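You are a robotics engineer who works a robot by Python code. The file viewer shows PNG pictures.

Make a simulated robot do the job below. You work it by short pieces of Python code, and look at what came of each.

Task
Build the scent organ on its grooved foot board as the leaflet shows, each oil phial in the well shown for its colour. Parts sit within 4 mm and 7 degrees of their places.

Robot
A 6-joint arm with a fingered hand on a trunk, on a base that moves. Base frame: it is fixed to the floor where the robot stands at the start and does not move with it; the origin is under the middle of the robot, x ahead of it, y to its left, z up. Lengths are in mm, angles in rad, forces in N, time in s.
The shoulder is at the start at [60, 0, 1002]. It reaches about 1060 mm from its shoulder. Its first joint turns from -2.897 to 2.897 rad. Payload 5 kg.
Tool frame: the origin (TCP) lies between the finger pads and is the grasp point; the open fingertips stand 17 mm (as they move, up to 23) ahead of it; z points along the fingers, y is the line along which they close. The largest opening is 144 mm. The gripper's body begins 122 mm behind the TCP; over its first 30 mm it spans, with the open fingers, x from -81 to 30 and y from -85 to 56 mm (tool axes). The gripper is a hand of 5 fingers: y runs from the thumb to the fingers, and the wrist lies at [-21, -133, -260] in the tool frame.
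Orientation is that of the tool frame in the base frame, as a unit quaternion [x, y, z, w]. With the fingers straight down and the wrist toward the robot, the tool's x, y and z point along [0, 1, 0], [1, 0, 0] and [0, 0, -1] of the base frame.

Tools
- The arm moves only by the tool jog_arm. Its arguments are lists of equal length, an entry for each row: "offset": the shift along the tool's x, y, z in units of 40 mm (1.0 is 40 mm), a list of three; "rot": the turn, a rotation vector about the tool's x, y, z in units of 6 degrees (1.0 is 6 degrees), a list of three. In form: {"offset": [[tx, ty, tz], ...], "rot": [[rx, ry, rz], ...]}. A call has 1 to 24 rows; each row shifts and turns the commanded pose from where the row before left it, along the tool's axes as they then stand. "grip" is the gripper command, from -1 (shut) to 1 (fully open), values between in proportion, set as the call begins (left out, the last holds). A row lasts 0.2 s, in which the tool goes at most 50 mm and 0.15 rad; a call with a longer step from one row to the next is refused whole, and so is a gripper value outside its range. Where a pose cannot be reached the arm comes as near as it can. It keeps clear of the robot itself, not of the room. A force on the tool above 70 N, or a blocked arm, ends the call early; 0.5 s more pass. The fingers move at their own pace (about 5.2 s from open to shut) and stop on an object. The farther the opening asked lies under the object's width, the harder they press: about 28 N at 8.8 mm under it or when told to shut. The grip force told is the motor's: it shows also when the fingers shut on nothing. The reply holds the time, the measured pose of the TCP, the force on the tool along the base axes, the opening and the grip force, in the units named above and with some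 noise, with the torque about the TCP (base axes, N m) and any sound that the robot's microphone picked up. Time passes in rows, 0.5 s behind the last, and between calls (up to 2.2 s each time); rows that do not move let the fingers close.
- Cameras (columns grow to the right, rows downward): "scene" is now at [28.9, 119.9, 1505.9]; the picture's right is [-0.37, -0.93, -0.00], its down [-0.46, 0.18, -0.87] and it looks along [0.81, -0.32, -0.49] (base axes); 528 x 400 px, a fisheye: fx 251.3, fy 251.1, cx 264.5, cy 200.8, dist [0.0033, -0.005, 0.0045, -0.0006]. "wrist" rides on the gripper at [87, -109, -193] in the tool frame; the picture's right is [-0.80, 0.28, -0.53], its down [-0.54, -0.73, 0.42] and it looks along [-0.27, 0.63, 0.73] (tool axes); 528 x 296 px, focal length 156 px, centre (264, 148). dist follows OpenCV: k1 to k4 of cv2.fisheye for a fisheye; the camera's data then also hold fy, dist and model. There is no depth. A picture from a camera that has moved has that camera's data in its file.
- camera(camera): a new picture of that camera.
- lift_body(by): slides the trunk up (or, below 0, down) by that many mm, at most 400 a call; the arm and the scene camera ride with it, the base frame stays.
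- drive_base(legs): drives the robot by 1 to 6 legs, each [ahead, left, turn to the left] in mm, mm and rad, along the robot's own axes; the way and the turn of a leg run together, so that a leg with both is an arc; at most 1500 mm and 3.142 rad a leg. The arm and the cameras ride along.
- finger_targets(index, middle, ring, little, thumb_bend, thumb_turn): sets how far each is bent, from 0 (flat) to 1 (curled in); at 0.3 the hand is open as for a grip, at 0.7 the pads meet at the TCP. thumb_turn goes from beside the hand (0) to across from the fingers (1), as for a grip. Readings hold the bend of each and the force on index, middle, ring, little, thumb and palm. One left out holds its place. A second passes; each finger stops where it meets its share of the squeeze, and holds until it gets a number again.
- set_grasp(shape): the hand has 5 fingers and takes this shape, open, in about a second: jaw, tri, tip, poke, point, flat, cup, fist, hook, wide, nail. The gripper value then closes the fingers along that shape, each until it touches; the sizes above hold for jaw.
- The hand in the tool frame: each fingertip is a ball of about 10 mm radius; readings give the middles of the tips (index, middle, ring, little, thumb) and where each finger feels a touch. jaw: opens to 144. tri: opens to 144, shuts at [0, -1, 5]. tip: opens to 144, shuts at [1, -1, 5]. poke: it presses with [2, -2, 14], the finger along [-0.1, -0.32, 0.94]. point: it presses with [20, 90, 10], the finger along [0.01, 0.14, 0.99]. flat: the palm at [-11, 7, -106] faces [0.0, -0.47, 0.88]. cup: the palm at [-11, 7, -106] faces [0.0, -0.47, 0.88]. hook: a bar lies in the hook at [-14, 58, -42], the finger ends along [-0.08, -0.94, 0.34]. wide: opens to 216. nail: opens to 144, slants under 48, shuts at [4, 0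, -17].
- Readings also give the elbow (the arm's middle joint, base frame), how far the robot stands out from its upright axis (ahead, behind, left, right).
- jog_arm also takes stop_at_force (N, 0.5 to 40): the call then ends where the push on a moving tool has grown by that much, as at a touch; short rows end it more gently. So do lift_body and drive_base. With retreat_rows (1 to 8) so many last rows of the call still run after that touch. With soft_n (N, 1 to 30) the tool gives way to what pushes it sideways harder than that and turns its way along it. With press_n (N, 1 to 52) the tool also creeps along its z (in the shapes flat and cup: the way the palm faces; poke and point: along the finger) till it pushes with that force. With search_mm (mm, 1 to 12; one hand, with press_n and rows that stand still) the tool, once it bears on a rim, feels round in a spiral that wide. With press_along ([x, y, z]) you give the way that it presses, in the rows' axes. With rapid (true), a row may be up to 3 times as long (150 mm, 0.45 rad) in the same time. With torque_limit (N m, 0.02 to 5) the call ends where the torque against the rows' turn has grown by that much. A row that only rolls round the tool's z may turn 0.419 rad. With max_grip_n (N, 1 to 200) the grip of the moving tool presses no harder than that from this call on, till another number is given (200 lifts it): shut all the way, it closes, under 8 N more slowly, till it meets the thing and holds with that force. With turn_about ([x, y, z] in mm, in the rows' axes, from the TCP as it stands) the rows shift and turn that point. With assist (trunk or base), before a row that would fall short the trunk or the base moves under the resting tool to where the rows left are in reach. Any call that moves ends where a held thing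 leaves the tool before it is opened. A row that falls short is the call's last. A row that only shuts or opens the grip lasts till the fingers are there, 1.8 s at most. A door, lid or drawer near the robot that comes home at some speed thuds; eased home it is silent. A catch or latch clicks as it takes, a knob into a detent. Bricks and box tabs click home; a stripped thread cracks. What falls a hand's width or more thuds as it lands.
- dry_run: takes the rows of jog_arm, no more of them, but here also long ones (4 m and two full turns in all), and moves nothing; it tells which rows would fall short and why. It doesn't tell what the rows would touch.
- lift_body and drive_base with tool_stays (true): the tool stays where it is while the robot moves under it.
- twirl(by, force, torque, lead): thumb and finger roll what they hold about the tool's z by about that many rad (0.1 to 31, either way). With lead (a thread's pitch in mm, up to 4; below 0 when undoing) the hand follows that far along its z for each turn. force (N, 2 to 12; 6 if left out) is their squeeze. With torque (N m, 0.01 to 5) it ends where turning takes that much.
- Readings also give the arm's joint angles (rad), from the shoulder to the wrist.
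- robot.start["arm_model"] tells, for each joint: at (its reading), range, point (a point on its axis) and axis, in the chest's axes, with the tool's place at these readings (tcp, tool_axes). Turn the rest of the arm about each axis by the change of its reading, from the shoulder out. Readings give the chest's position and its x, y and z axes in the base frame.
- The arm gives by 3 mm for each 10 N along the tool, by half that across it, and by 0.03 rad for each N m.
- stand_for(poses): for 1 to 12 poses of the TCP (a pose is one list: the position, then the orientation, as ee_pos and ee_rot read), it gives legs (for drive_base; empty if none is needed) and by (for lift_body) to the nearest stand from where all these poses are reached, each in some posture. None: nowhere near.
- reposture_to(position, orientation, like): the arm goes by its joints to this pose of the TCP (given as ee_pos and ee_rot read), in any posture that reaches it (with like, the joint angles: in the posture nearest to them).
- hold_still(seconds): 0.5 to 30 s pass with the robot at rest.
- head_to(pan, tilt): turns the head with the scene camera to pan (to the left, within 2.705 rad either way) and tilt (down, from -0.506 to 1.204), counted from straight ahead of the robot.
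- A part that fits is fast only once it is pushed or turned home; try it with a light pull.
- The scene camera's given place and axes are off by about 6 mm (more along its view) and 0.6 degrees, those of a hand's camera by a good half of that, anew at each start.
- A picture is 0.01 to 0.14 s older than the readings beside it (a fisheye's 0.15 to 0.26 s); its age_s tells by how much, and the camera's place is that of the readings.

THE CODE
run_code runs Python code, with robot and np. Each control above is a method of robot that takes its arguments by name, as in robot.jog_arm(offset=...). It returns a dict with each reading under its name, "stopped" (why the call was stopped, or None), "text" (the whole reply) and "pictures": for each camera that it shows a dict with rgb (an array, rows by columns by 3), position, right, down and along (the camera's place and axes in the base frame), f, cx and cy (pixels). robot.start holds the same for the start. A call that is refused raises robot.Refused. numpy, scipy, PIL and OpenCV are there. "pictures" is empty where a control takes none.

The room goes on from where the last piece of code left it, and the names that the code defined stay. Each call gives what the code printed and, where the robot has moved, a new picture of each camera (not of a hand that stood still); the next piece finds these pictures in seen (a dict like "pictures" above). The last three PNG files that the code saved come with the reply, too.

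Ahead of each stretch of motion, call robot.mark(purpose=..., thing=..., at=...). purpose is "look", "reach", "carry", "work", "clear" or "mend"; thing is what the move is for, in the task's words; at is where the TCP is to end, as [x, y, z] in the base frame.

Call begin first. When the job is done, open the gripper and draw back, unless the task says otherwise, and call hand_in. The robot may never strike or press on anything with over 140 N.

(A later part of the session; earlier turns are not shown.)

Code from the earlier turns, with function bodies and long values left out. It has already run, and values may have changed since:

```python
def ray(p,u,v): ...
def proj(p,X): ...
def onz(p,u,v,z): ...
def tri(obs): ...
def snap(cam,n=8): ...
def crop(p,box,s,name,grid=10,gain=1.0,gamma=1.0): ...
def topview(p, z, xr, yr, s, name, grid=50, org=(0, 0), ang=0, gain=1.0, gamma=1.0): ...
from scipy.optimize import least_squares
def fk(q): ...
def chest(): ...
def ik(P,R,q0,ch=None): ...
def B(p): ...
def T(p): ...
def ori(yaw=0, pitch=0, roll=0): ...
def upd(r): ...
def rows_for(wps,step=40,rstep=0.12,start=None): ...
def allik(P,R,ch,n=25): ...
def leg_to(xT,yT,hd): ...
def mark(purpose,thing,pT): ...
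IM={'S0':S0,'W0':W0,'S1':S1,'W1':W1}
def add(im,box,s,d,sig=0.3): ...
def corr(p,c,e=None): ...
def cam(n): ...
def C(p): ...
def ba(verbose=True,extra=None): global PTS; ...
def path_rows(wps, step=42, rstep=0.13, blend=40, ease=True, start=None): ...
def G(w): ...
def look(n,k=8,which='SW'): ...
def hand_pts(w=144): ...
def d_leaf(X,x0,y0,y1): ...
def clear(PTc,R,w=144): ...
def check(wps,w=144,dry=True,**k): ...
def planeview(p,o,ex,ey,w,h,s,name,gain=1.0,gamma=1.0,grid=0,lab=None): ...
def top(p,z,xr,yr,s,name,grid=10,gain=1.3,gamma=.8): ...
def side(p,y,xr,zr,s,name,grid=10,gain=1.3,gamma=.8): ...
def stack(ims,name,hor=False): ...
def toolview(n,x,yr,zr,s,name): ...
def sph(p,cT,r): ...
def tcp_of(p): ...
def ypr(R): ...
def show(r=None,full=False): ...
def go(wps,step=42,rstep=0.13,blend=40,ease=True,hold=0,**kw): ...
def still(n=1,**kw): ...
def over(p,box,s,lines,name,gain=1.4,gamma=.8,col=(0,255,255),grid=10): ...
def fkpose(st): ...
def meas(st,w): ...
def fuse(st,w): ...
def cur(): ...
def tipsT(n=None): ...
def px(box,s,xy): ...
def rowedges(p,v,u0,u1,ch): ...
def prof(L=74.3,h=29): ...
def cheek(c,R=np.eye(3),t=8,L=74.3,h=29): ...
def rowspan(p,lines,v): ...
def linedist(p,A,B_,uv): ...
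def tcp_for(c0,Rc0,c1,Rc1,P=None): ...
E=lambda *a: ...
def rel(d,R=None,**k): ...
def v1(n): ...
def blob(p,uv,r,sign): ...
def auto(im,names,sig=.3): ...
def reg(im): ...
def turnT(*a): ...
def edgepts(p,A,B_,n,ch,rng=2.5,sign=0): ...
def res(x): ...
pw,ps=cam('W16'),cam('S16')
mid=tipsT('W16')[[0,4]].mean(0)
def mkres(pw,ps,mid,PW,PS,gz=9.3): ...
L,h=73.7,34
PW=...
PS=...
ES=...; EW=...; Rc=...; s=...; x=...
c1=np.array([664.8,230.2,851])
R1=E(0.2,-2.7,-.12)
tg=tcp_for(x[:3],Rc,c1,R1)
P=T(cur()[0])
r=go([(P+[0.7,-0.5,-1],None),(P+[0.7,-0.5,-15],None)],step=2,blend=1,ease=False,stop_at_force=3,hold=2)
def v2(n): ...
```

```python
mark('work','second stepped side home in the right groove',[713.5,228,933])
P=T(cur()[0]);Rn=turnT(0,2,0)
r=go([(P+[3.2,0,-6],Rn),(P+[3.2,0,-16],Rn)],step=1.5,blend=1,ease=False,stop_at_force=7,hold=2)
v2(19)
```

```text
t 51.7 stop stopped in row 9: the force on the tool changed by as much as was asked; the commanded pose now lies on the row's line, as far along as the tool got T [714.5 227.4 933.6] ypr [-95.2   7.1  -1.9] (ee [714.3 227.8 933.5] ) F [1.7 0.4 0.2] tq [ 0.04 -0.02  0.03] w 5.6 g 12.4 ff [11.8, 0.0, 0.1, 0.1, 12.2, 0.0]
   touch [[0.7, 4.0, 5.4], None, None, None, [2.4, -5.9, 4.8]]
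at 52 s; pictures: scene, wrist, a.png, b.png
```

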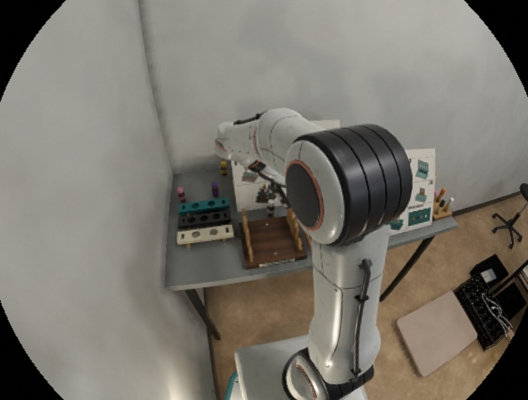

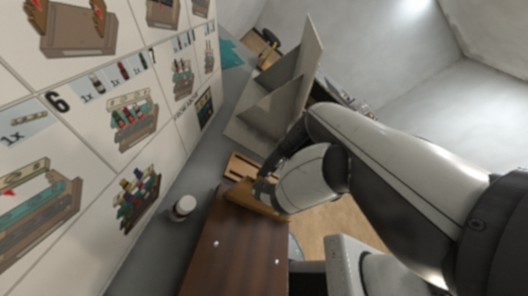

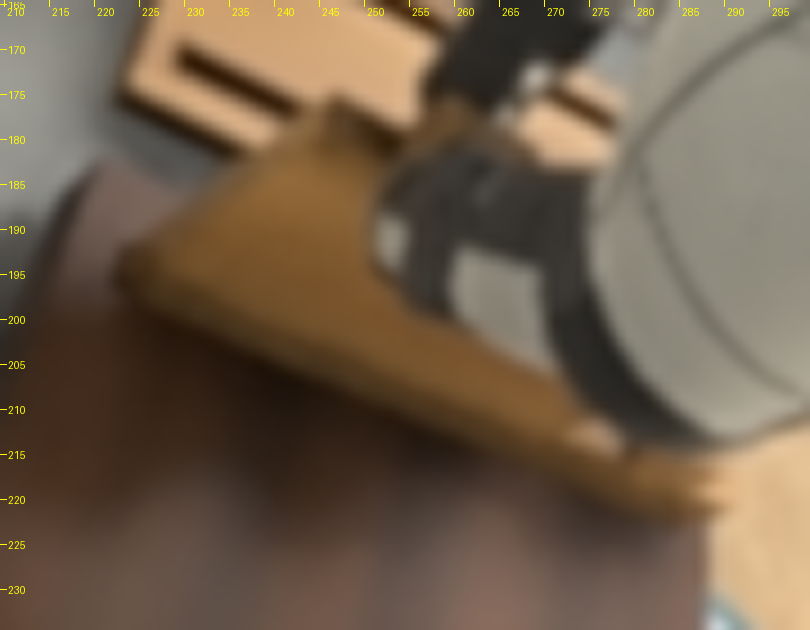

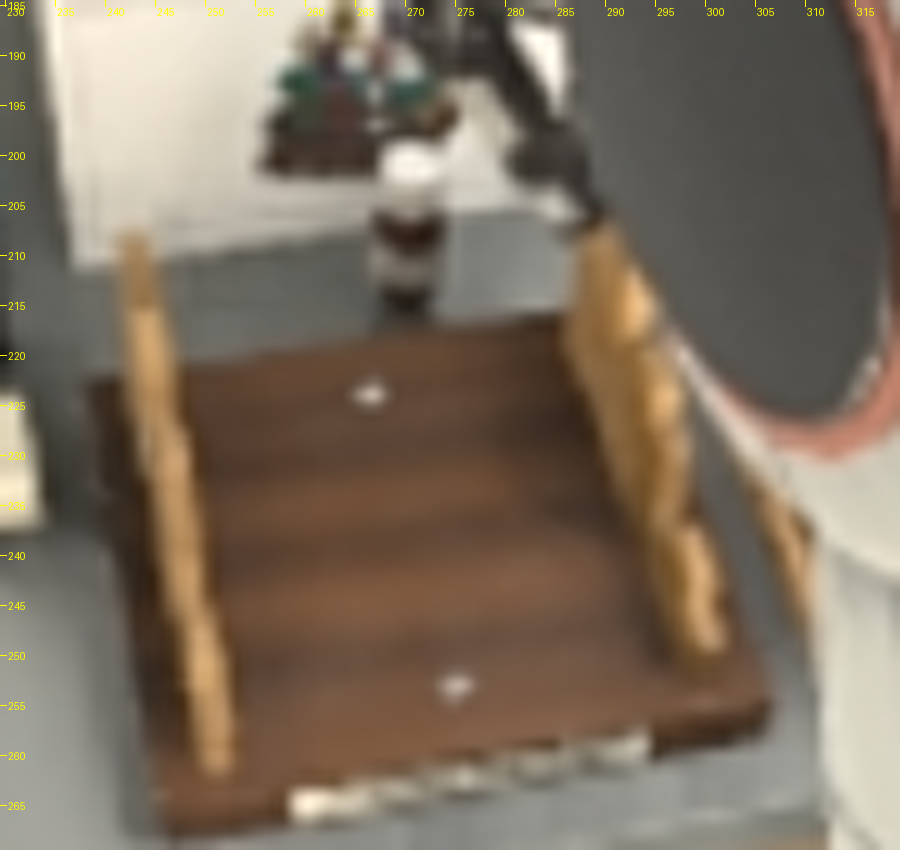

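```python
top(cam('W6'),848.3,(680,910),(410,570),5,'a.png',gain=1.8)
top(cam('W1'),848.3,(680,910),(410,630),5,'b.png',gain=1.3)
side(cam('W1'),424,(680,910),(815,865),5,'c.png',gain=1.3)
```

```text
at 52 s; pictures: a.png, b.png, c.png
```

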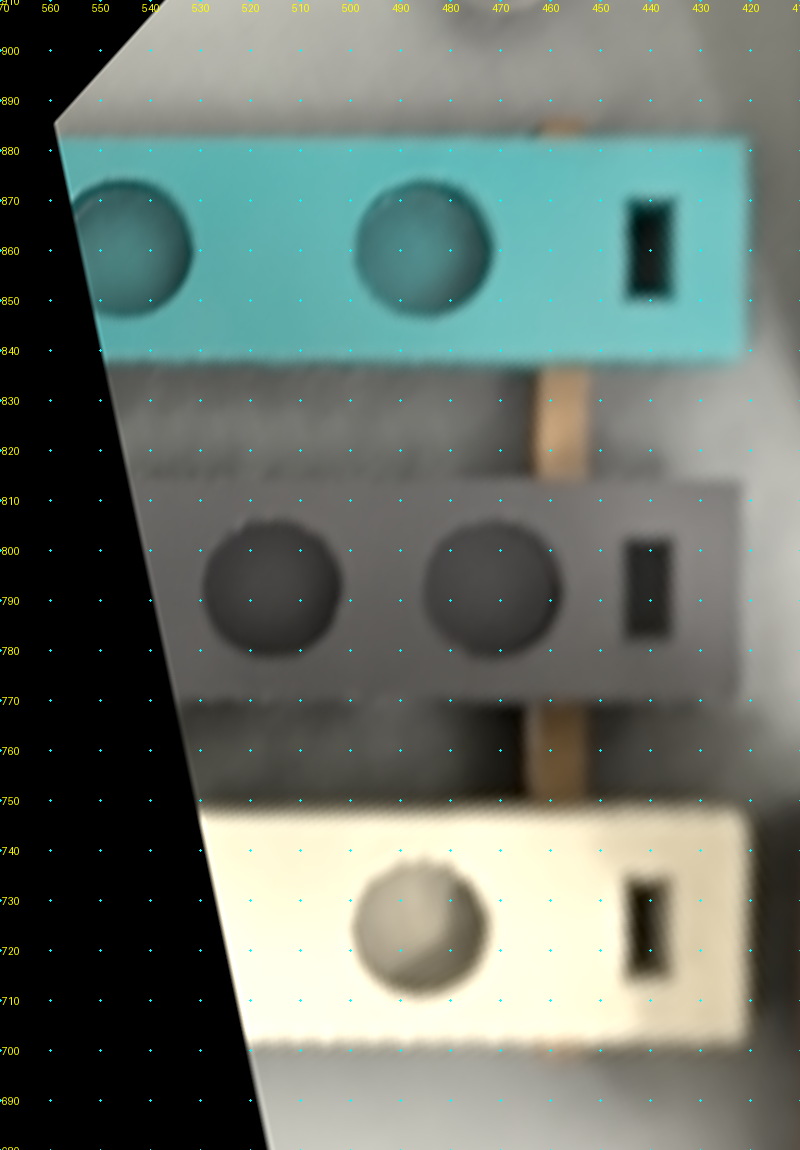

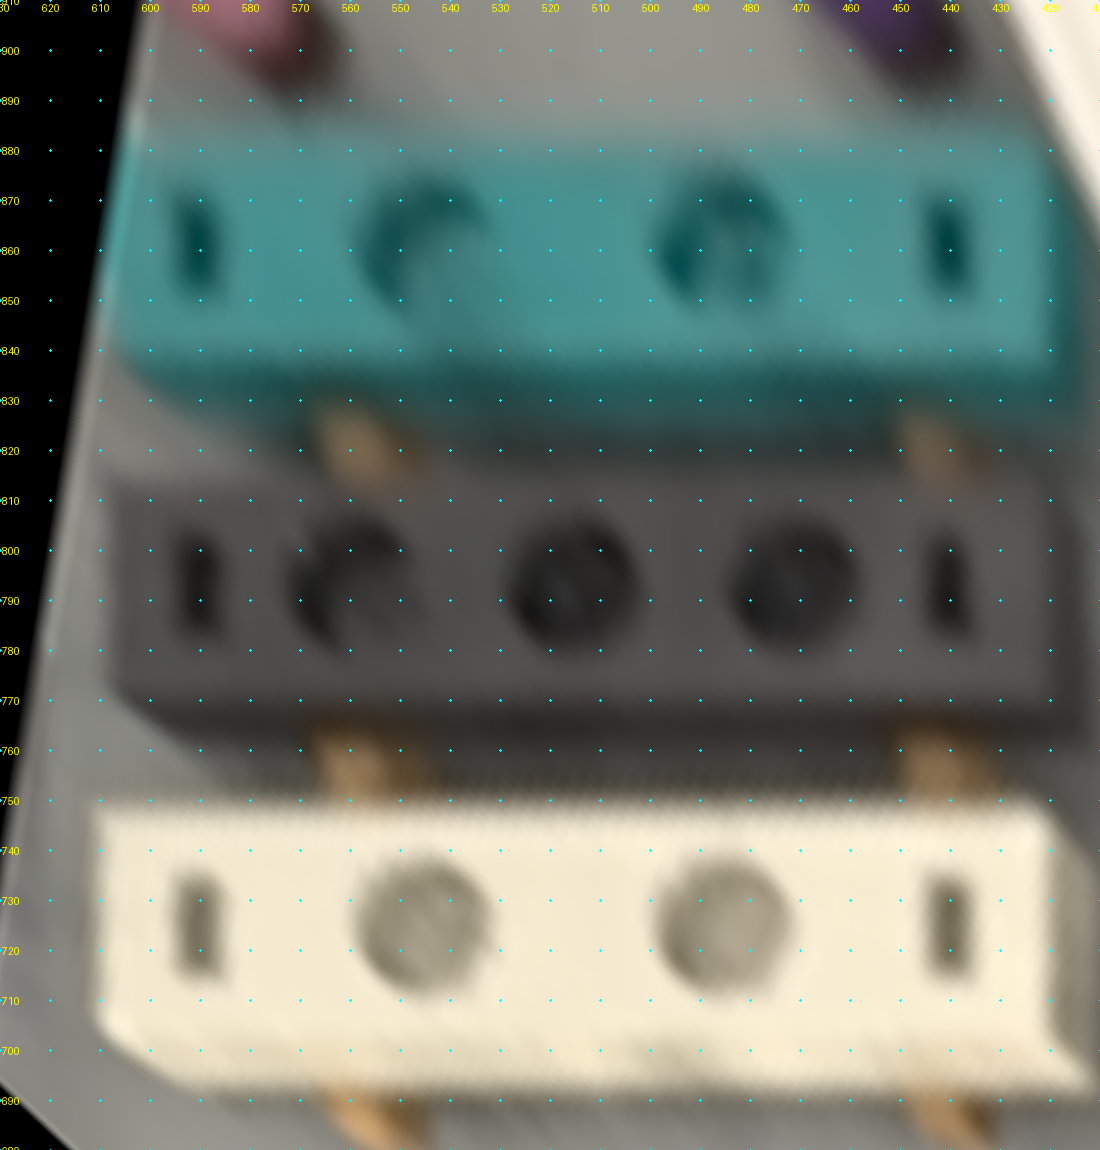

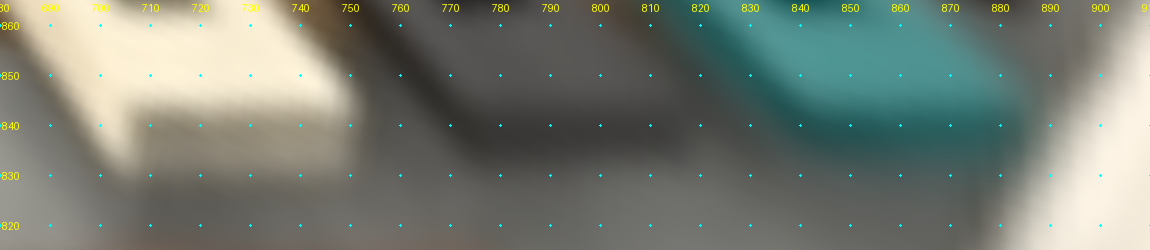

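```python
mark('clear','second stepped side',[714,230,985])
r=still(1,grip=G(20))
P=T(cur()[0])
r=go([(P+[0,0,30],None),((716,240,985),ori(-85,3))],step=30,blend=10)
for dx in(0,30,50,70):
    wp=[((740+dx,400,985),ori(-30)),((792+dx,515,900),ori(0)),((614+dx,420,940),ori(0)),((614+dx,305,930),ori(0)),((614+dx,305,870),ori(0)),((614+dx,305,980),ori(0)),((614+dx,350,930),ori(0)),((614+dx,260,930),ori(0)),((860+dx,515,845),ori(0))]
    off,rot=rows_for([(B(w[0]),w[1]) for w in wp],step=110,rstep=.5)
    print(dx,len(off),robot.dry_run(offset=off,rot=rot)['text'].split('\n')[0])
print('back wall/table', T(onz(cam('W6'),0,105,825)),T(onz(cam('W6'),85,68,825)),T(onz(cam('W12'),205,36,825)),T(onz(cam('W12'),243,66,825)),T(onz(cam('W12'),246,66.5,0)),T(onz(cam('W12'),262,53,0)))
print(T(onz(cam('S0'),200,308,0)),T(onz(cam('S0'),300,297,0)),T(onz(cam('S0'),350,290,0)),T(onz(cam('S0'),490,250,0)))
```

```text
t 53.2 stop  T [713.2 228.1 933.1] ypr [-95.2   7.1  -1.9] (ee [713.  227.9 933.2] ) F [ 0.6 -0.3  0.8] tq [0.01 0.   0.04] w 19.4 g 0.0 ff [0.0, 0.0, 0.1, 0.0, 0.0, 0.0]
t 54.5 stop  T [716.6 239.  987.1] ypr [-84.7   2.9   0.1] (ee [716.6 238.4 987. ] ) F [-0.1 -0.2  0.5] tq [-0.    0.02  0.01] w 19.4 g 0.1 ff [0.1, 0.0, 0.1, 0.0, 0.0, 0.0]
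0 16 would fall short: row 9 (row 9: joint 3 at its end (1 is at the shoulder); short by 11.0 mm and 0.0 rad; another posture of the arm reaches the last pose; with assist the robot looks for a place from which the rows are in reach)
30 16 every row is in reach
50 16 every row is in reach
70 16 every row is in reach
back wall/table [1071.526  400.262  825.   ] [1082.979  269.908  825.   ] [1088.256 -484.014  825.   ] [ 892.702 -494.822  825.   ] [ 1094.263 -2679.831     0.   ] [ 1065.37  -4021.988     0.   ]
[1089.968  440.368    0.   ] [1106.832 -296.023    0.   ] [1092.075 -698.755    0.   ] [ 1091.646 -2626.407     0.   ]
at 55 s; pictures: scene, wrist
```

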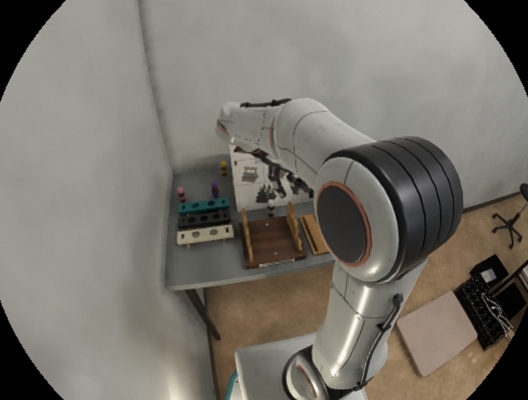

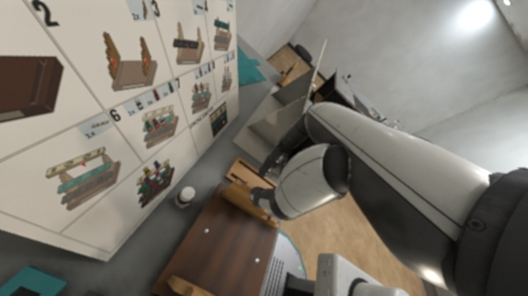

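```python
look(20,12)
mark('reach','black shelf',[792,517,850])
r=upd(robot.set_grasp(shape='tri'))
wp=[((745,400,990),ori(-35,2)),((792,517,935),ori(0,1.5))]
check(wp,w=100,dry=False)
r=go(wp,grip=G(49))
r=upd(robot.lift_body(by=-45));show(r);print(r['fingertips'])
look(21,12)
crop(IM['W21'],(120,60,400,296),4,'a.png',gain=1.5,gamma=.8)
crop(IM['S21'],(160,150,330,280),6,'b.png',gain=1.5,gamma=.8)
```

```text
[719. 250. 987.] [-0.23  0.08  0.    1.86 -1.19  1.59  1.39] 0.0 elb [ 288.  303. 1351.] wr [ 675.  391. 1240.] card 88 scent 139 wall 222 back 326
[723. 273. 988.] [-0.27  0.06  0.    1.88 -1.18  1.53  1.36] 0.0 elb [ 279.  303. 1352.] wr [ 662.  407. 1241.] card 103 scent 129 wall 206 back 338
[727. 296. 988.] [-0.3   0.04  0.    1.9  -1.16  1.46  1.32] 0.0 elb [ 272.  303. 1354.] wr [ 651.  421. 1242.] card 119 scent 120 wall 192 back 351
[731. 319. 988.] [-0.34  0.02  0.    1.92 -1.14  1.38  1.28] 0.0 elb [ 266.  303. 1354.] wr [ 640.  433. 1243.] card 138 scent 111 wall 173 back 358
[735. 342. 989.] [-0.37  0.01  0.    1.93 -1.11  1.31  1.24] 0.0 elb [ 261.  303. 1355.] wr [ 631.  444. 1243.] card 159 scent 103 wall 150 back 349
[739. 365. 989.] [-0.39 -0.01  0.    1.94 -1.08  1.24  1.18] 0.0 elb [ 257.  302. 1355.] wr [ 624.  453. 1244.] card 182 scent 95 wall 128 back 340
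[743. 388. 989.] [-0.41 -0.01  0.    1.95 -1.05  1.16  1.12] 0.0 elb [ 255.  302. 1356.] wr [ 619.  461. 1244.] card 207 scent 88 wall 109 back 331
[750. 411. 984.] [-0.43 -0.    0.    1.95 -1.01  1.07  1.07] 0.0 elb [ 258.  304. 1355.] wr [ 618.  468. 1240.] card 232 scent 77 wall 91 back 321
[759. 434. 974.] [-0.44  0.02  0.    1.95 -0.97  0.96  1.01] 0.0 elb [ 265.  308. 1354.] wr [ 621.  474. 1230.] card 259 scent 64 wall 75 back 310
[768. 458. 963.] [-0.45  0.06  0.    1.94 -0.91  0.86  0.95] 0.0 elb [ 275.  313. 1353.] wr [ 627.  481. 1219.] card 288 scent 59 wall 61 back 299
[778. 482. 952.] [-0.45  0.09  0.    1.92 -0.85  0.76  0.86] 0.0 elb [ 287.  319. 1350.] wr [ 636.  487. 1208.] card 316 scent 53 wall 49 back 288
[787. 505. 941.] [-0.45  0.14  0.    1.9  -0.76  0.67  0.75] 0.0 elb [ 300.  326. 1347.] wr [ 646.  493. 1197.] card 341 scent 49 wall 38 back 279
[792. 517. 935.] [-0.45  0.16  0.    1.89 -0.71  0.63  0.69] 0.0 elb [ 307.  329. 1345.] wr [ 652.  496. 1192.] card 350 scent 54 wall 33 back 275
t 58.6 stop  T [792.  519.5 934.8] ypr [0.1 1.3 0.1] (ee [792.  519.4 935.9] ) F [-0.1 -0.1  0.3] tq [ 0.02  0.01 -0.03] w 49.9 g 0.0 ff [0.1, 0.0, 0.0, 0.0, 0.1, 0.1]
t 59.7 stop  T [791.9 519.6 889.9] ypr [-0.   1.4  0.2] (ee [791.1 519.6 890.3] ) F [ 0.9 -0.5  0.3] tq [0.01 0.01 0.04] w 49.9 g 0.0 ff [0.1, 0.0, 0.0, 0.0, 0.1, 0.0]
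[[12.3, 35.1, 6.0], [-13.0, 35.4, 6.1], [-34.6, -10.3, -79.3], [-52.3, -11.9, -87.3], [0.1, -36.0, 3.8]]
at 60 s; pictures: scene, wrist, a.png, b.png
```

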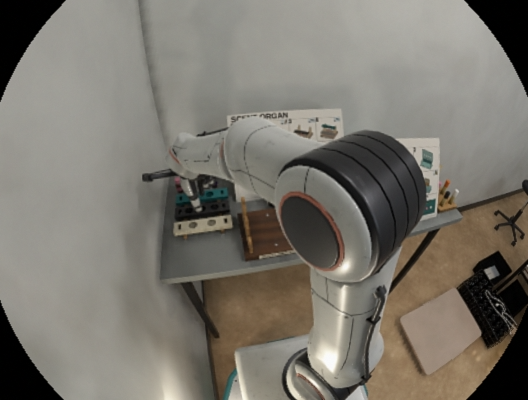

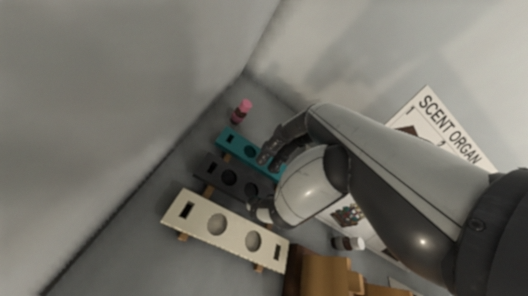

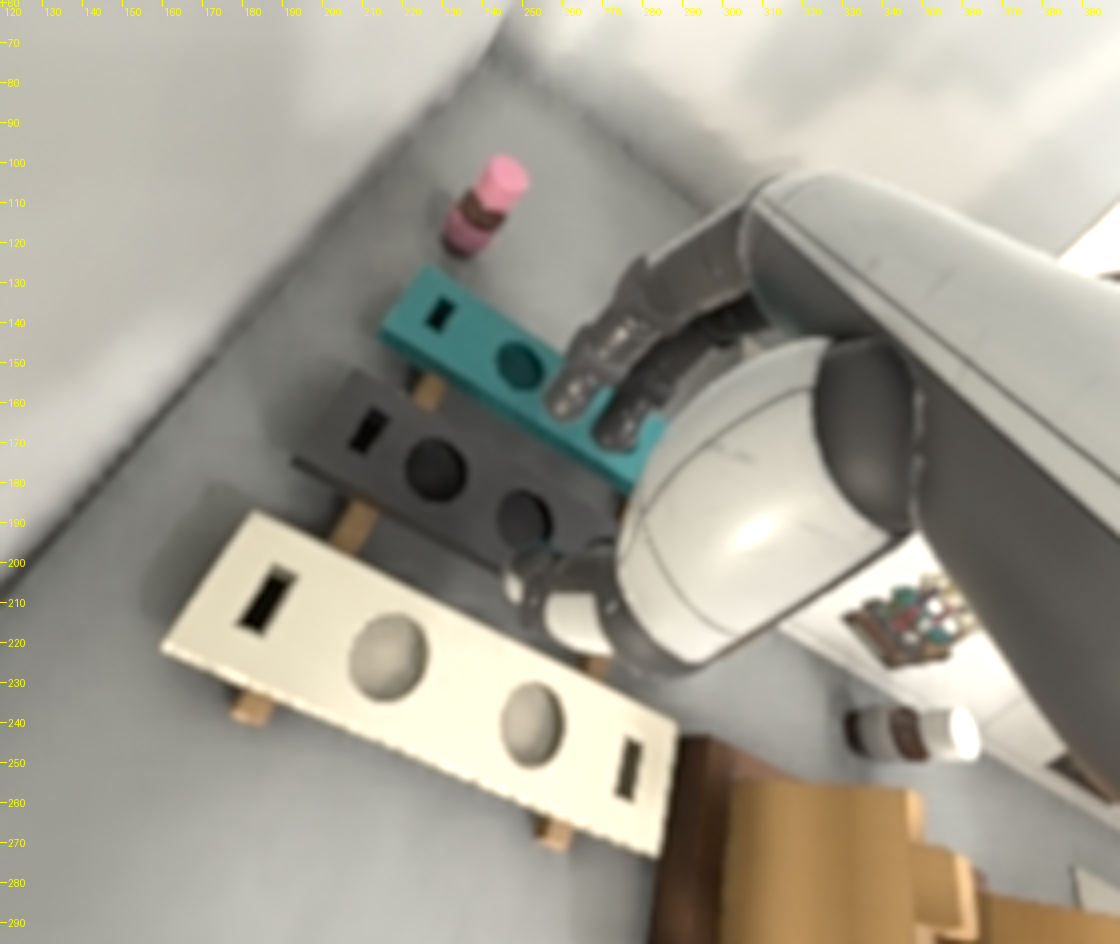

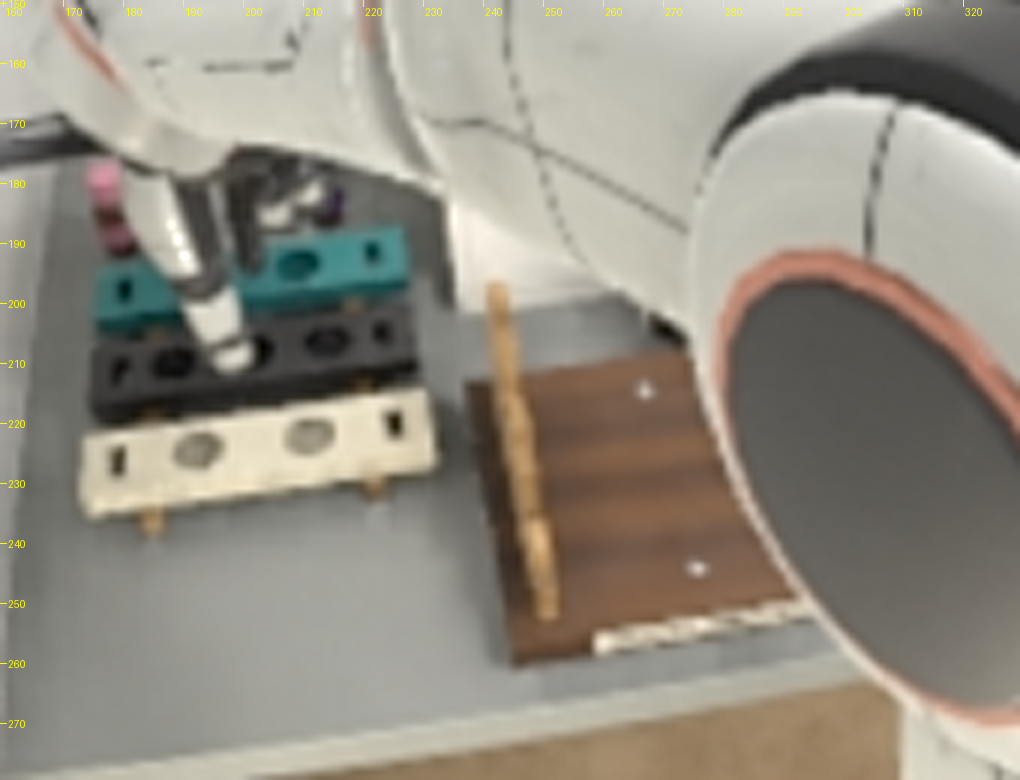

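```python
add('W21',(120,60),4,dict(cSL=(268,599),cSR=(630,768),kSL=(368,430),tSL=(441,315),cW1=(388.5,657,.4),cW2=(533,724,.4),kW1=(436,470,.4),kW2=(524,521,.5),tW1=(520,365,.4),pink=(508,172,.6),white=(966,733,.8)))
add('S21',(160,150),6,dict(sF=(697,568),sB=(644,390),cSL=(118,461),cSR=(394,424),tSL=(124,290),tSR=(372,252),cW1=(199,451),cW2=(310,436)))
auto('W20',['sF','sB'])
import time;t0=time.time()
ba(False);print(time.time()-t0)
for n in('gRF','gRB','gLF','gLB','white','purple','pink','cSL','cSR','kSL','kSR','tSL','tSR','kW1','kW2','kW3'):print(n,PTS[n])
print('wall',[T(onz(cam('W21'),*q,825)).round() for q in[(44,292),(122,204),(225,92),(243,74),(290,107)]])
print(tipsT())
crop(IM['W20'],(130,170,300,296),7,'a.png',grid=5,gain=1.6)
```

```text
W20 sF [-0.01 -0.81]; W20 sB [ 0.16 -0.84]; 
cost 95.52908591066591 n 376
{'S': array([ 1.434,  0.758,  0.378, -0.015,  0.004,  0.   ]), 'W': array([ 0.892,  1.462, -1.195,  0.002, -0.001,  0.003])} [1.774 2.147 1.716 0.003 0.002 0.002 1.133 1.057 1.543 0.002 0.002 0.001]
3.1984870433807373
gRF [589.172 229.36  845.197]
gRB [737.919 229.213 845.218]
gLF [589.024 379.565 845.134]
gLB [737.942 379.366 845.167]
white [790.94  277.119 882.93 ]
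purple [928.141 466.095 883.346]
pink [930.936 599.341 881.18 ]
cSL [723.408 588.977 847.504]
cSR [723.785 439.09  847.497]
kSL [791.776 589.736 847.427]
kSR [790.578 439.405 847.573]
tSL [859.193 589.398 847.559]
tSR [859.247 439.342 847.493]
kW1 [791.151 558.51  847.467]
kW2 [791.328 514.557 847.461]
kW3 [791.648 470.409 847.393]
wall [array([624., 655., 825.]), array([704., 655., 825.]), array([986., 653., 825.]), array([1097.,  649.,  825.]), array([1117.,  477.,  825.])]
[[827.137 531.873 884.779]
 [827.426 506.574 884.604]
 [779.654 484.727 968.799]
 [777.851 467.002 976.701]
 [755.998 519.709 885.212]]
at 60 s; pictures: a.png
```

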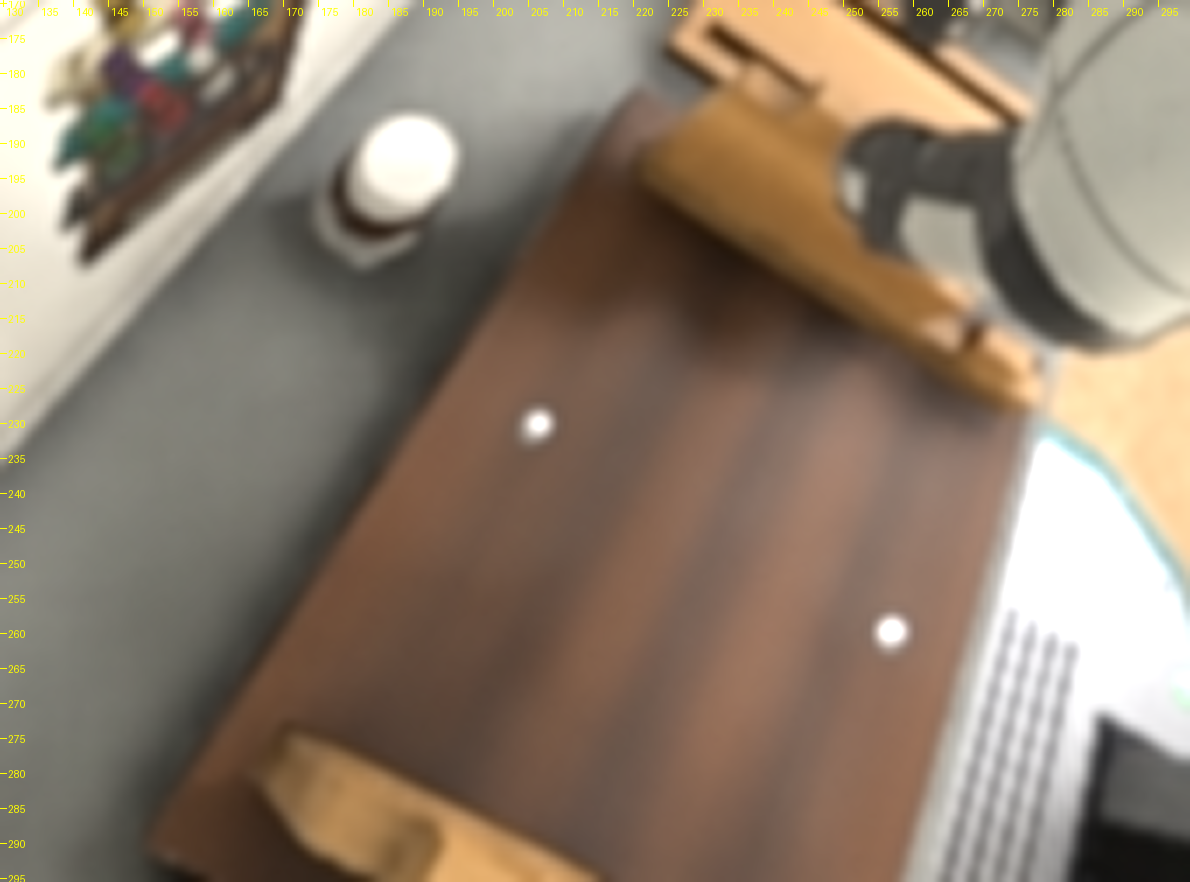

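```python
r=go([((789.8,514.5,868),ori(0,1.5))],step=12,grip=G(44),hold=1);print(r['fingertips'])
P=T(cur()[0])
r=go([((789.8,514.5,863),ori(0,1.5)),((789.8,514.5,847.5),ori(0,1.5))],step=2.5,blend=1,ease=False,stop_at_force=2,hold=2);print(tipsT())
look(22,10)
crop(IM['W22'],(170,100,310,260),6,'a.png',gain=1.7,gamma=.8)
crop(IM['S22'],(165,175,245,245),10,'b.png',gain=1.6,gamma=.8)
```

```text
t 60.8 stop  T [791.  513.5 865.9] ypr [-0.   1.4  0.2] (ee [789.9 514.3 865. ] ) F [-0.2 -0.6 -0.3] tq [-0.02  0.01 -0.01] w 43.1 g 0.1 ff [0.0, 0.0, 0.1, 0.0, 0.1, 0.0]
[[12.4, 31.5, 4.8], [-12.9, 31.4, 6.5], [-34.6, -10.3, -79.3], [-51.7, -11.3, -87.6], [0.0, -33.1, 4.3]]
t 63.3 stop  T [789.2 513.6 850.5] ypr [ 0.   1.6 -0.3] (ee [788.9 513.7 850.4] ) F [0.5 0.  1.5] tq [-0.06 -0.05 -0.04] w 43.6 g 0.1 ff [0.3, 1.1, 0.0, 0.1, 0.4, 0.0]
   touch [None, [-11.8, 45.8, 5.9], None, None, [-0.3, -43.4, 3.9]]
[[820.775 526.016 846.523]
 [820.886 500.714 846.253]
 [776.684 479.433 929.68 ]
 [775.457 462.374 938.035]
 [756.186 513.609 845.313]]
at 63 s; pictures: scene, wrist, a.png, b.png
```

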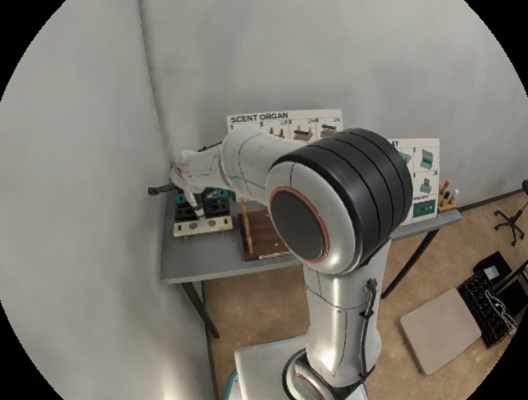

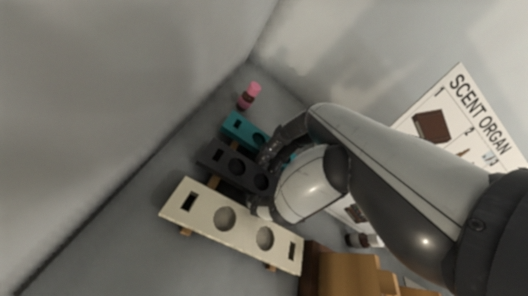

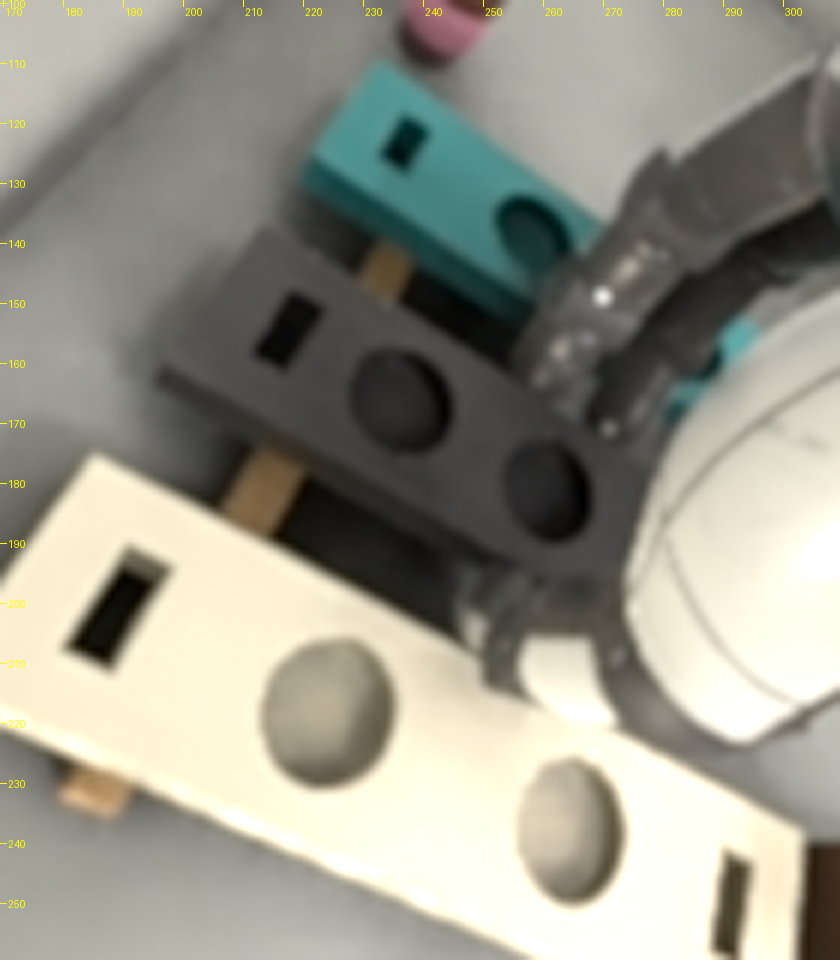

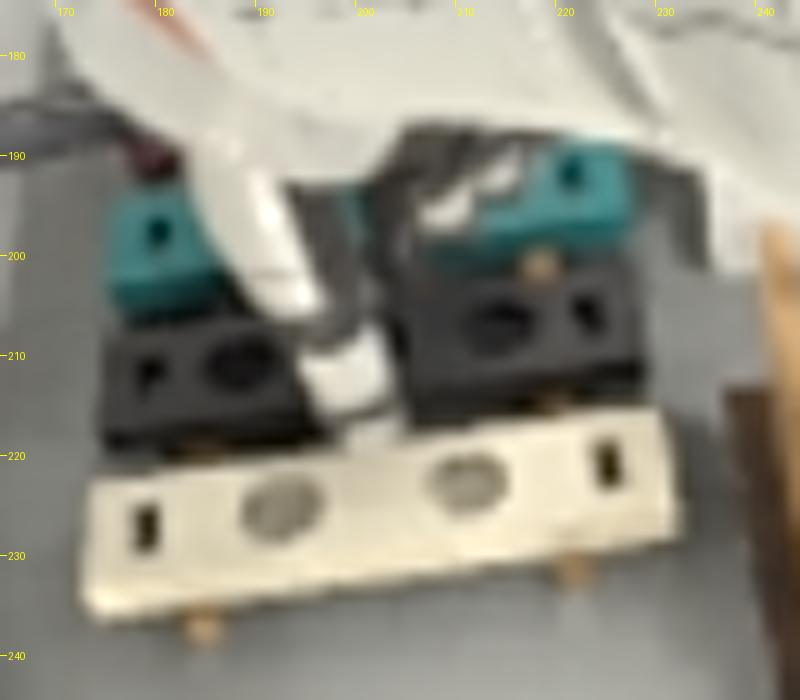

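```python
r=still(1,grip=G(38.5),max_grip_n=8);print(tipsT())
r=rel([0.3,0,-4.5],step=1.5,stop_at_force=6,hold=2);print(tipsT())
look(23,10)
crop(IM['W23'],(170,100,310,260),6,'a.png',gain=1.7,gamma=.8)
crop(IM['S23'],(165,175,245,245),10,'b.png',gain=1.6,gamma=.8)
```

```text
t 64.2 stop  T [789.2 513.6 850. ] ypr [ 0.   1.5 -0.3] (ee [788.7 513.  849.1] ) F [-0.2  0.1  0.8] tq [-0.04 -0.02  0.  ] w 42.4 g 8.6 ff [2.7, 3.1, 0.0, 0.0, 5.8, 0.1]
   touch [[12.4, 22.2, 4.2], [-11.8, 23.8, 5.1], None, None, [-0.5, -20.7, 4.1]]
[[820.32  525.244 845.42 ]
 [820.624 501.845 845.67 ]
 [777.289 478.976 935.975]
 [777.048 463.731 945.164]
 [758.705 513.825 845.331]]
t 65.8 stop stopped in row 5: the force on the tool changed by as much as was asked; the commanded pose now lies on the row's line, as far along as the tool got T [790.  514.6 849.2] ypr [ 0.   1.6 -0.4] (ee [789.6 514.4 849. ] ) F [-0.9  0.5  0.9] tq [-0.03 -0.02 -0.02] w 41.8 g 8.7 ff [2.8, 4.3, 0.0, 0.0, 6.6, 0.1]
   touch [[12.1, 23.3, 4.7], [-11.3, 28.3, 4.9], None, None, [-0.5, -21.6, 3.6]]
[[821.081 526.255 844.676]
 [820.174 502.559 845.409]
 [781.088 479.987 941.811]
 [779.187 462.537 949.378]
 [758.988 514.023 843.828]]
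at 66 s; pictures: scene, wrist, a.png, b.png
```

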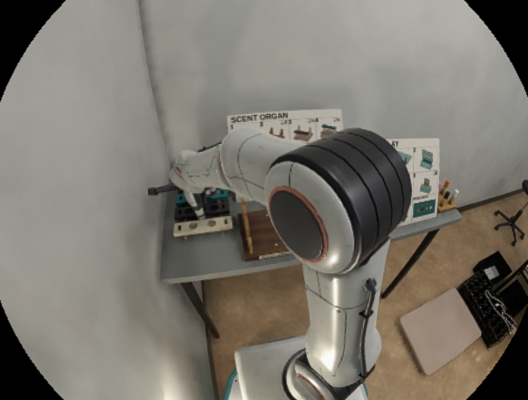

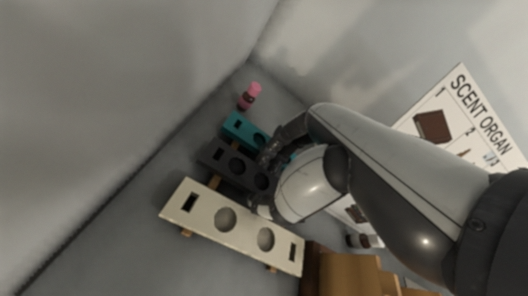

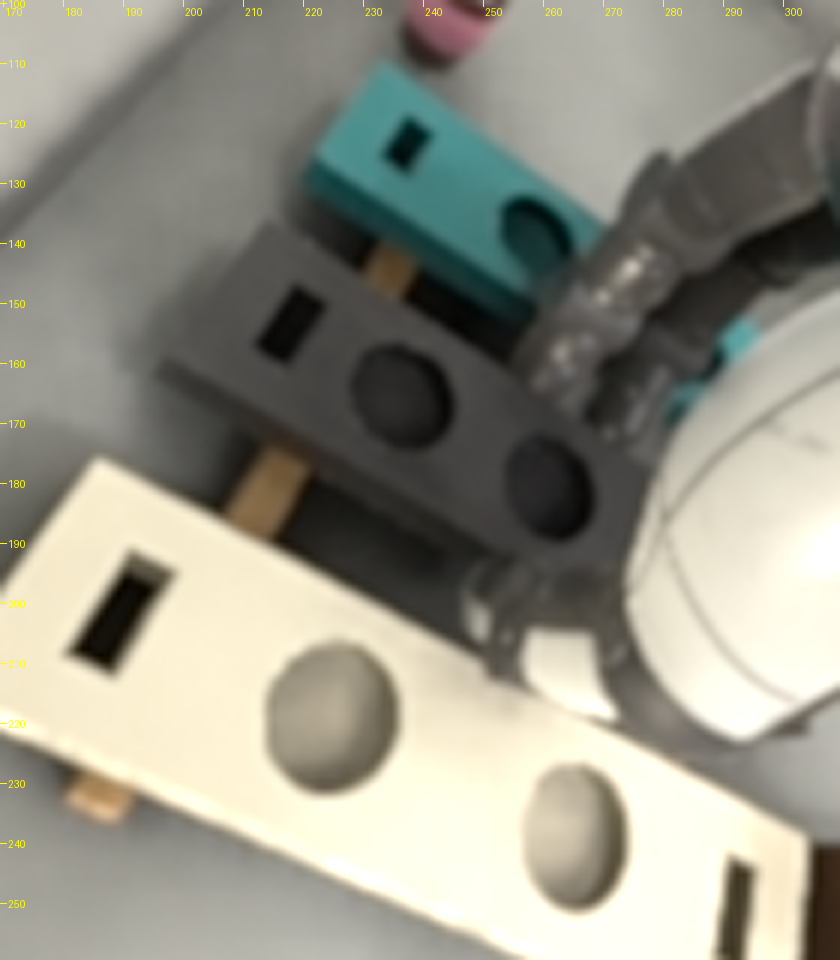

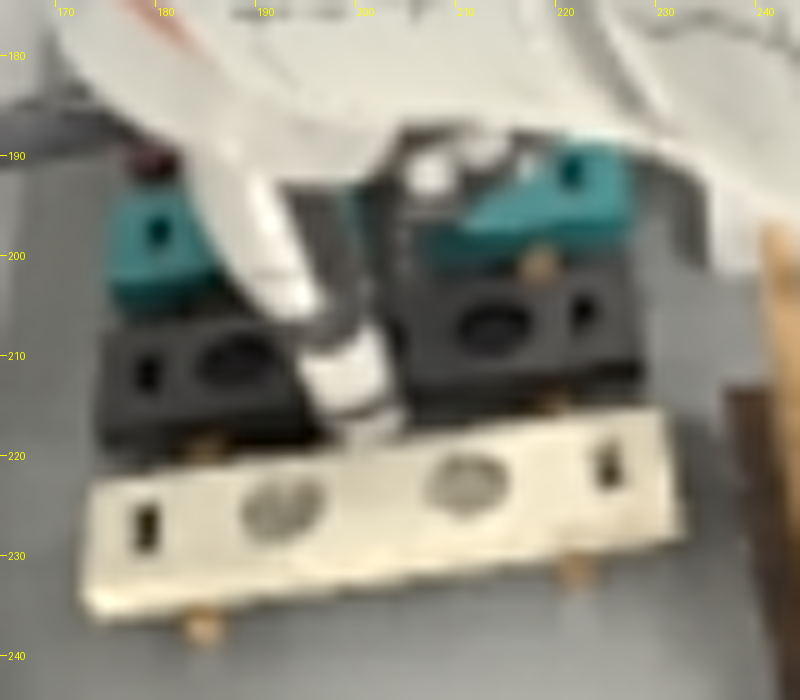

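```python
mark('carry','black shelf onto the lowest step',[613,304,877])
P=T(cur()[0])
r=go([(P+[0,0,4],None),(P+[0,0,30],None)],step=5,blend=1,grip=-1,max_grip_n=10,hold=2);print(r['fingertips'])
look(24,10)
stack([crop(IM[n],(185,125,295,225),6,'/tmp/t.bmp',gain=1.9,gamma=.8) for n in('W23','W24')],'a.png',True)
crop(IM['S24'],(165,175,245,245),10,'b.png',gain=1.6,gamma=.8)
```

```text
t 67.6 stop  T [789.2 514.2 879.1] ypr [-0.1  1.5 -0.3] (ee [788.8 515.3 879.6] ) F [ 0.1  0.1 -0.6] tq [ 0.03 -0.01 -0.02] w 41.3 g 10.0 ff [3.4, 4.3, 0.0, 0.0, 7.9, 0.1]
   touch [[11.5, 23.2, 5.3], [-12.1, 23.2, 4.9], None, None, [-0.3, -21.3, 3.7]]
[[11.7, 31.0, 5.3], [-12.1, 31.0, 5.4], [-35.2, -6.3, -92.6], [-52.7, -8.0, -100.1], [0.1, -30.0, 4.1]]
at 68 s; pictures: scene, wrist, a.png, b.png
```

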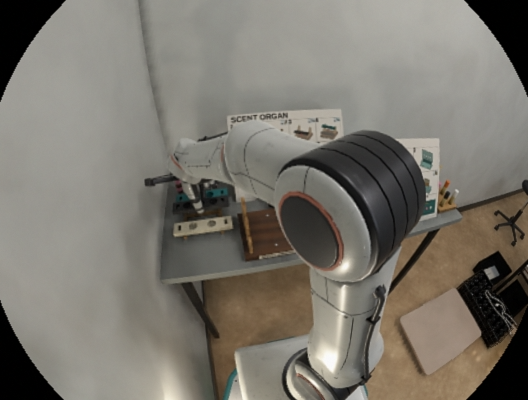

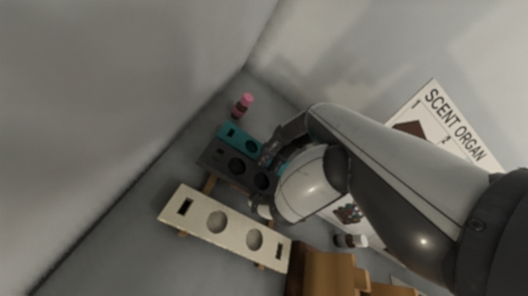

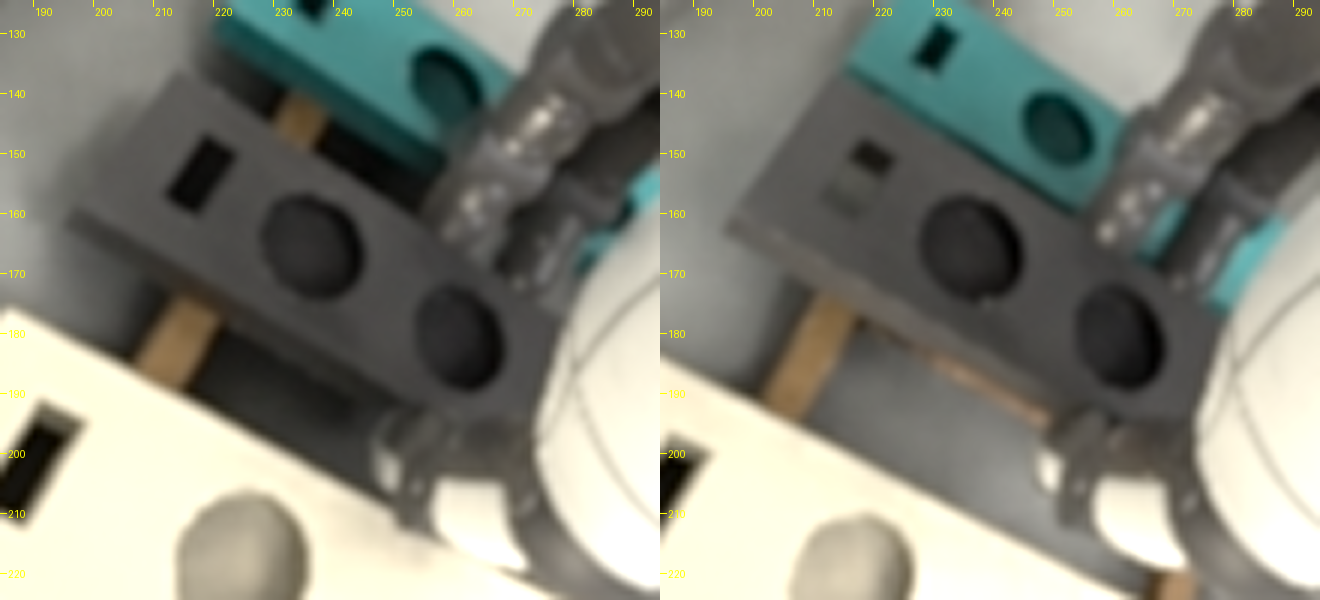

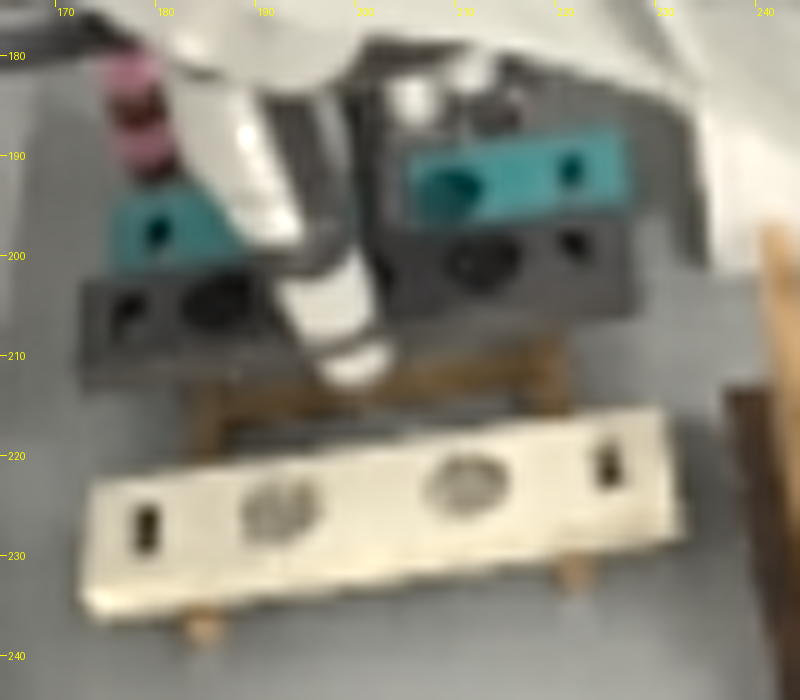

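```python
wp=[((610,505,937),None),((608,335,937),None),((611.5,304,905),ori(0,1.5))]
check(wp,w=44,step=35,blend=50)
r=go(wp,step=35,blend=50);print(r['fingertips'])
look(25,16)
crop(IM['W25'],(180,60,330,240),6,'a.png',gain=1.9,gamma=.8)
crop(IM['S25'],(220,175,330,275),9,'b.png',gain=1.6,gamma=.8)
```

```text
[773. 513. 884.] [-0.47  0.12  0.    1.95 -0.75  0.62  0.74] 0.0 elb [ 294.  324. 1303.] wr [ 633.  494. 1141.] card 347 scent 61 wall 35 back 308
[741. 512. 895.] [-0.49  0.03  0.    2.03 -0.77  0.65  0.76] 0.0 elb [ 266.  312. 1309.] wr [ 601.  492. 1151.] card 346 scent 87 wall 37 back 340
[709. 510. 905.] [-0.53 -0.06  0.    2.1  -0.78  0.68  0.77] 0.0 elb [ 238.  297. 1312.] wr [ 569.  490. 1162.] card 344 scent 116 wall 39 back 372
[677. 508. 915.] [-0.57 -0.15  0.    2.16 -0.8   0.73  0.79] 0.0 elb [ 210.  281. 1312.] wr [ 537.  489. 1172.] card 342 scent 146 wall 40 back 404
[646. 506. 925.] [-0.61 -0.24  0.    2.22 -0.82  0.79  0.79] 0.0 elb [ 185.  262. 1309.] wr [ 506.  486. 1182.] card 342 scent 175 wall 43 back 435
[624. 495. 933.] [-0.62 -0.32  0.    2.27 -0.81  0.83  0.77] 0.0 elb [ 162.  245. 1305.] wr [ 483.  475. 1189.] card 332 scent 193 wall 54 back 458
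[612. 473. 936.] [-0.59 -0.39  0.    2.32 -0.78  0.83  0.7 ] 0.0 elb [ 139.  233. 1298.] wr [ 471.  453. 1193.] card 312 scent 200 wall 76 back 470
[609. 442. 937.] [-0.5  -0.45  0.    2.36 -0.7   0.8   0.58] 0.0 elb [ 117.  231. 1292.] wr [ 469.  422. 1194.] card 280 scent 198 wall 107 back 472
[609. 408. 937.] [-0.39 -0.5   0.    2.39 -0.6   0.76  0.43] 0.0 elb [  96.  237. 1285.] wr [ 469.  388. 1194.] card 247 scent 196 wall 141 back 473
[608. 374. 937.] [-0.26 -0.54  0.    2.42 -0.48  0.73  0.25] 0.0 elb [  79.  250. 1280.] wr [ 468.  355. 1194.] card 214 scent 197 wall 175 back 473
[608. 342. 935.] [-0.14 -0.56  0.    2.44 -0.34  0.7   0.05] 0.0 elb [  69.  267. 1277.] wr [ 468.  322. 1191.] card 181 scent 196 wall 207 back 473
[610. 316. 917.] [-0.03 -0.55  0.    2.47 -0.2   0.63 -0.11] 0.0 elb [  72.  284. 1279.] wr [ 470.  295. 1174.] card 154 scent 186 wall 234 back 471
[612. 304. 905.] [ 0.02 -0.53  0.    2.49 -0.12  0.59 -0.19] 0.0 elb [  77.  292. 1281.] wr [ 471.  283. 1162.] card 141 scent 180 wall 246 back 470
would fall short: row 11, 12, 13 (row 11: the arm would meet the robot's body; short by 31.0 mm and 0.0 rad; the last pose is in reach with the trunk moved by -350.0 mm; with assist the robot looks for a place from which the rows are in reach)
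t 70.7 stop  T [607.6 379.1 936. ] ypr [ 0.   1.5 -0.3] (ee [607.3 378.7 936.1] ) F [ 0.4  0.5 -1.6] tq [-0.02  0.01  0.03] w 41.3 g 10.1 ff [3.4, 4.3, 0.0, 0.0, 7.7, 0.0]
   touch [[12.5, 23.0, 4.5], [-12.2, 22.7, 5.4], None, None, [-0.7, -21.2, 3.8]]
   out of reach, approached as far as the arm can row 10 (row 10: the arm would meet the robot's body; short by 4.0 mm and 0.0 rad)
[[11.7, 31.0, 5.3], [-12.1, 31.0, 5.4], [-35.2, -6.3, -92.6], [-52.7, -8.0, -100.1], [0.1, -30.0, 4.1]]
at 71 s; pictures: scene, wrist, a.png, b.png
```

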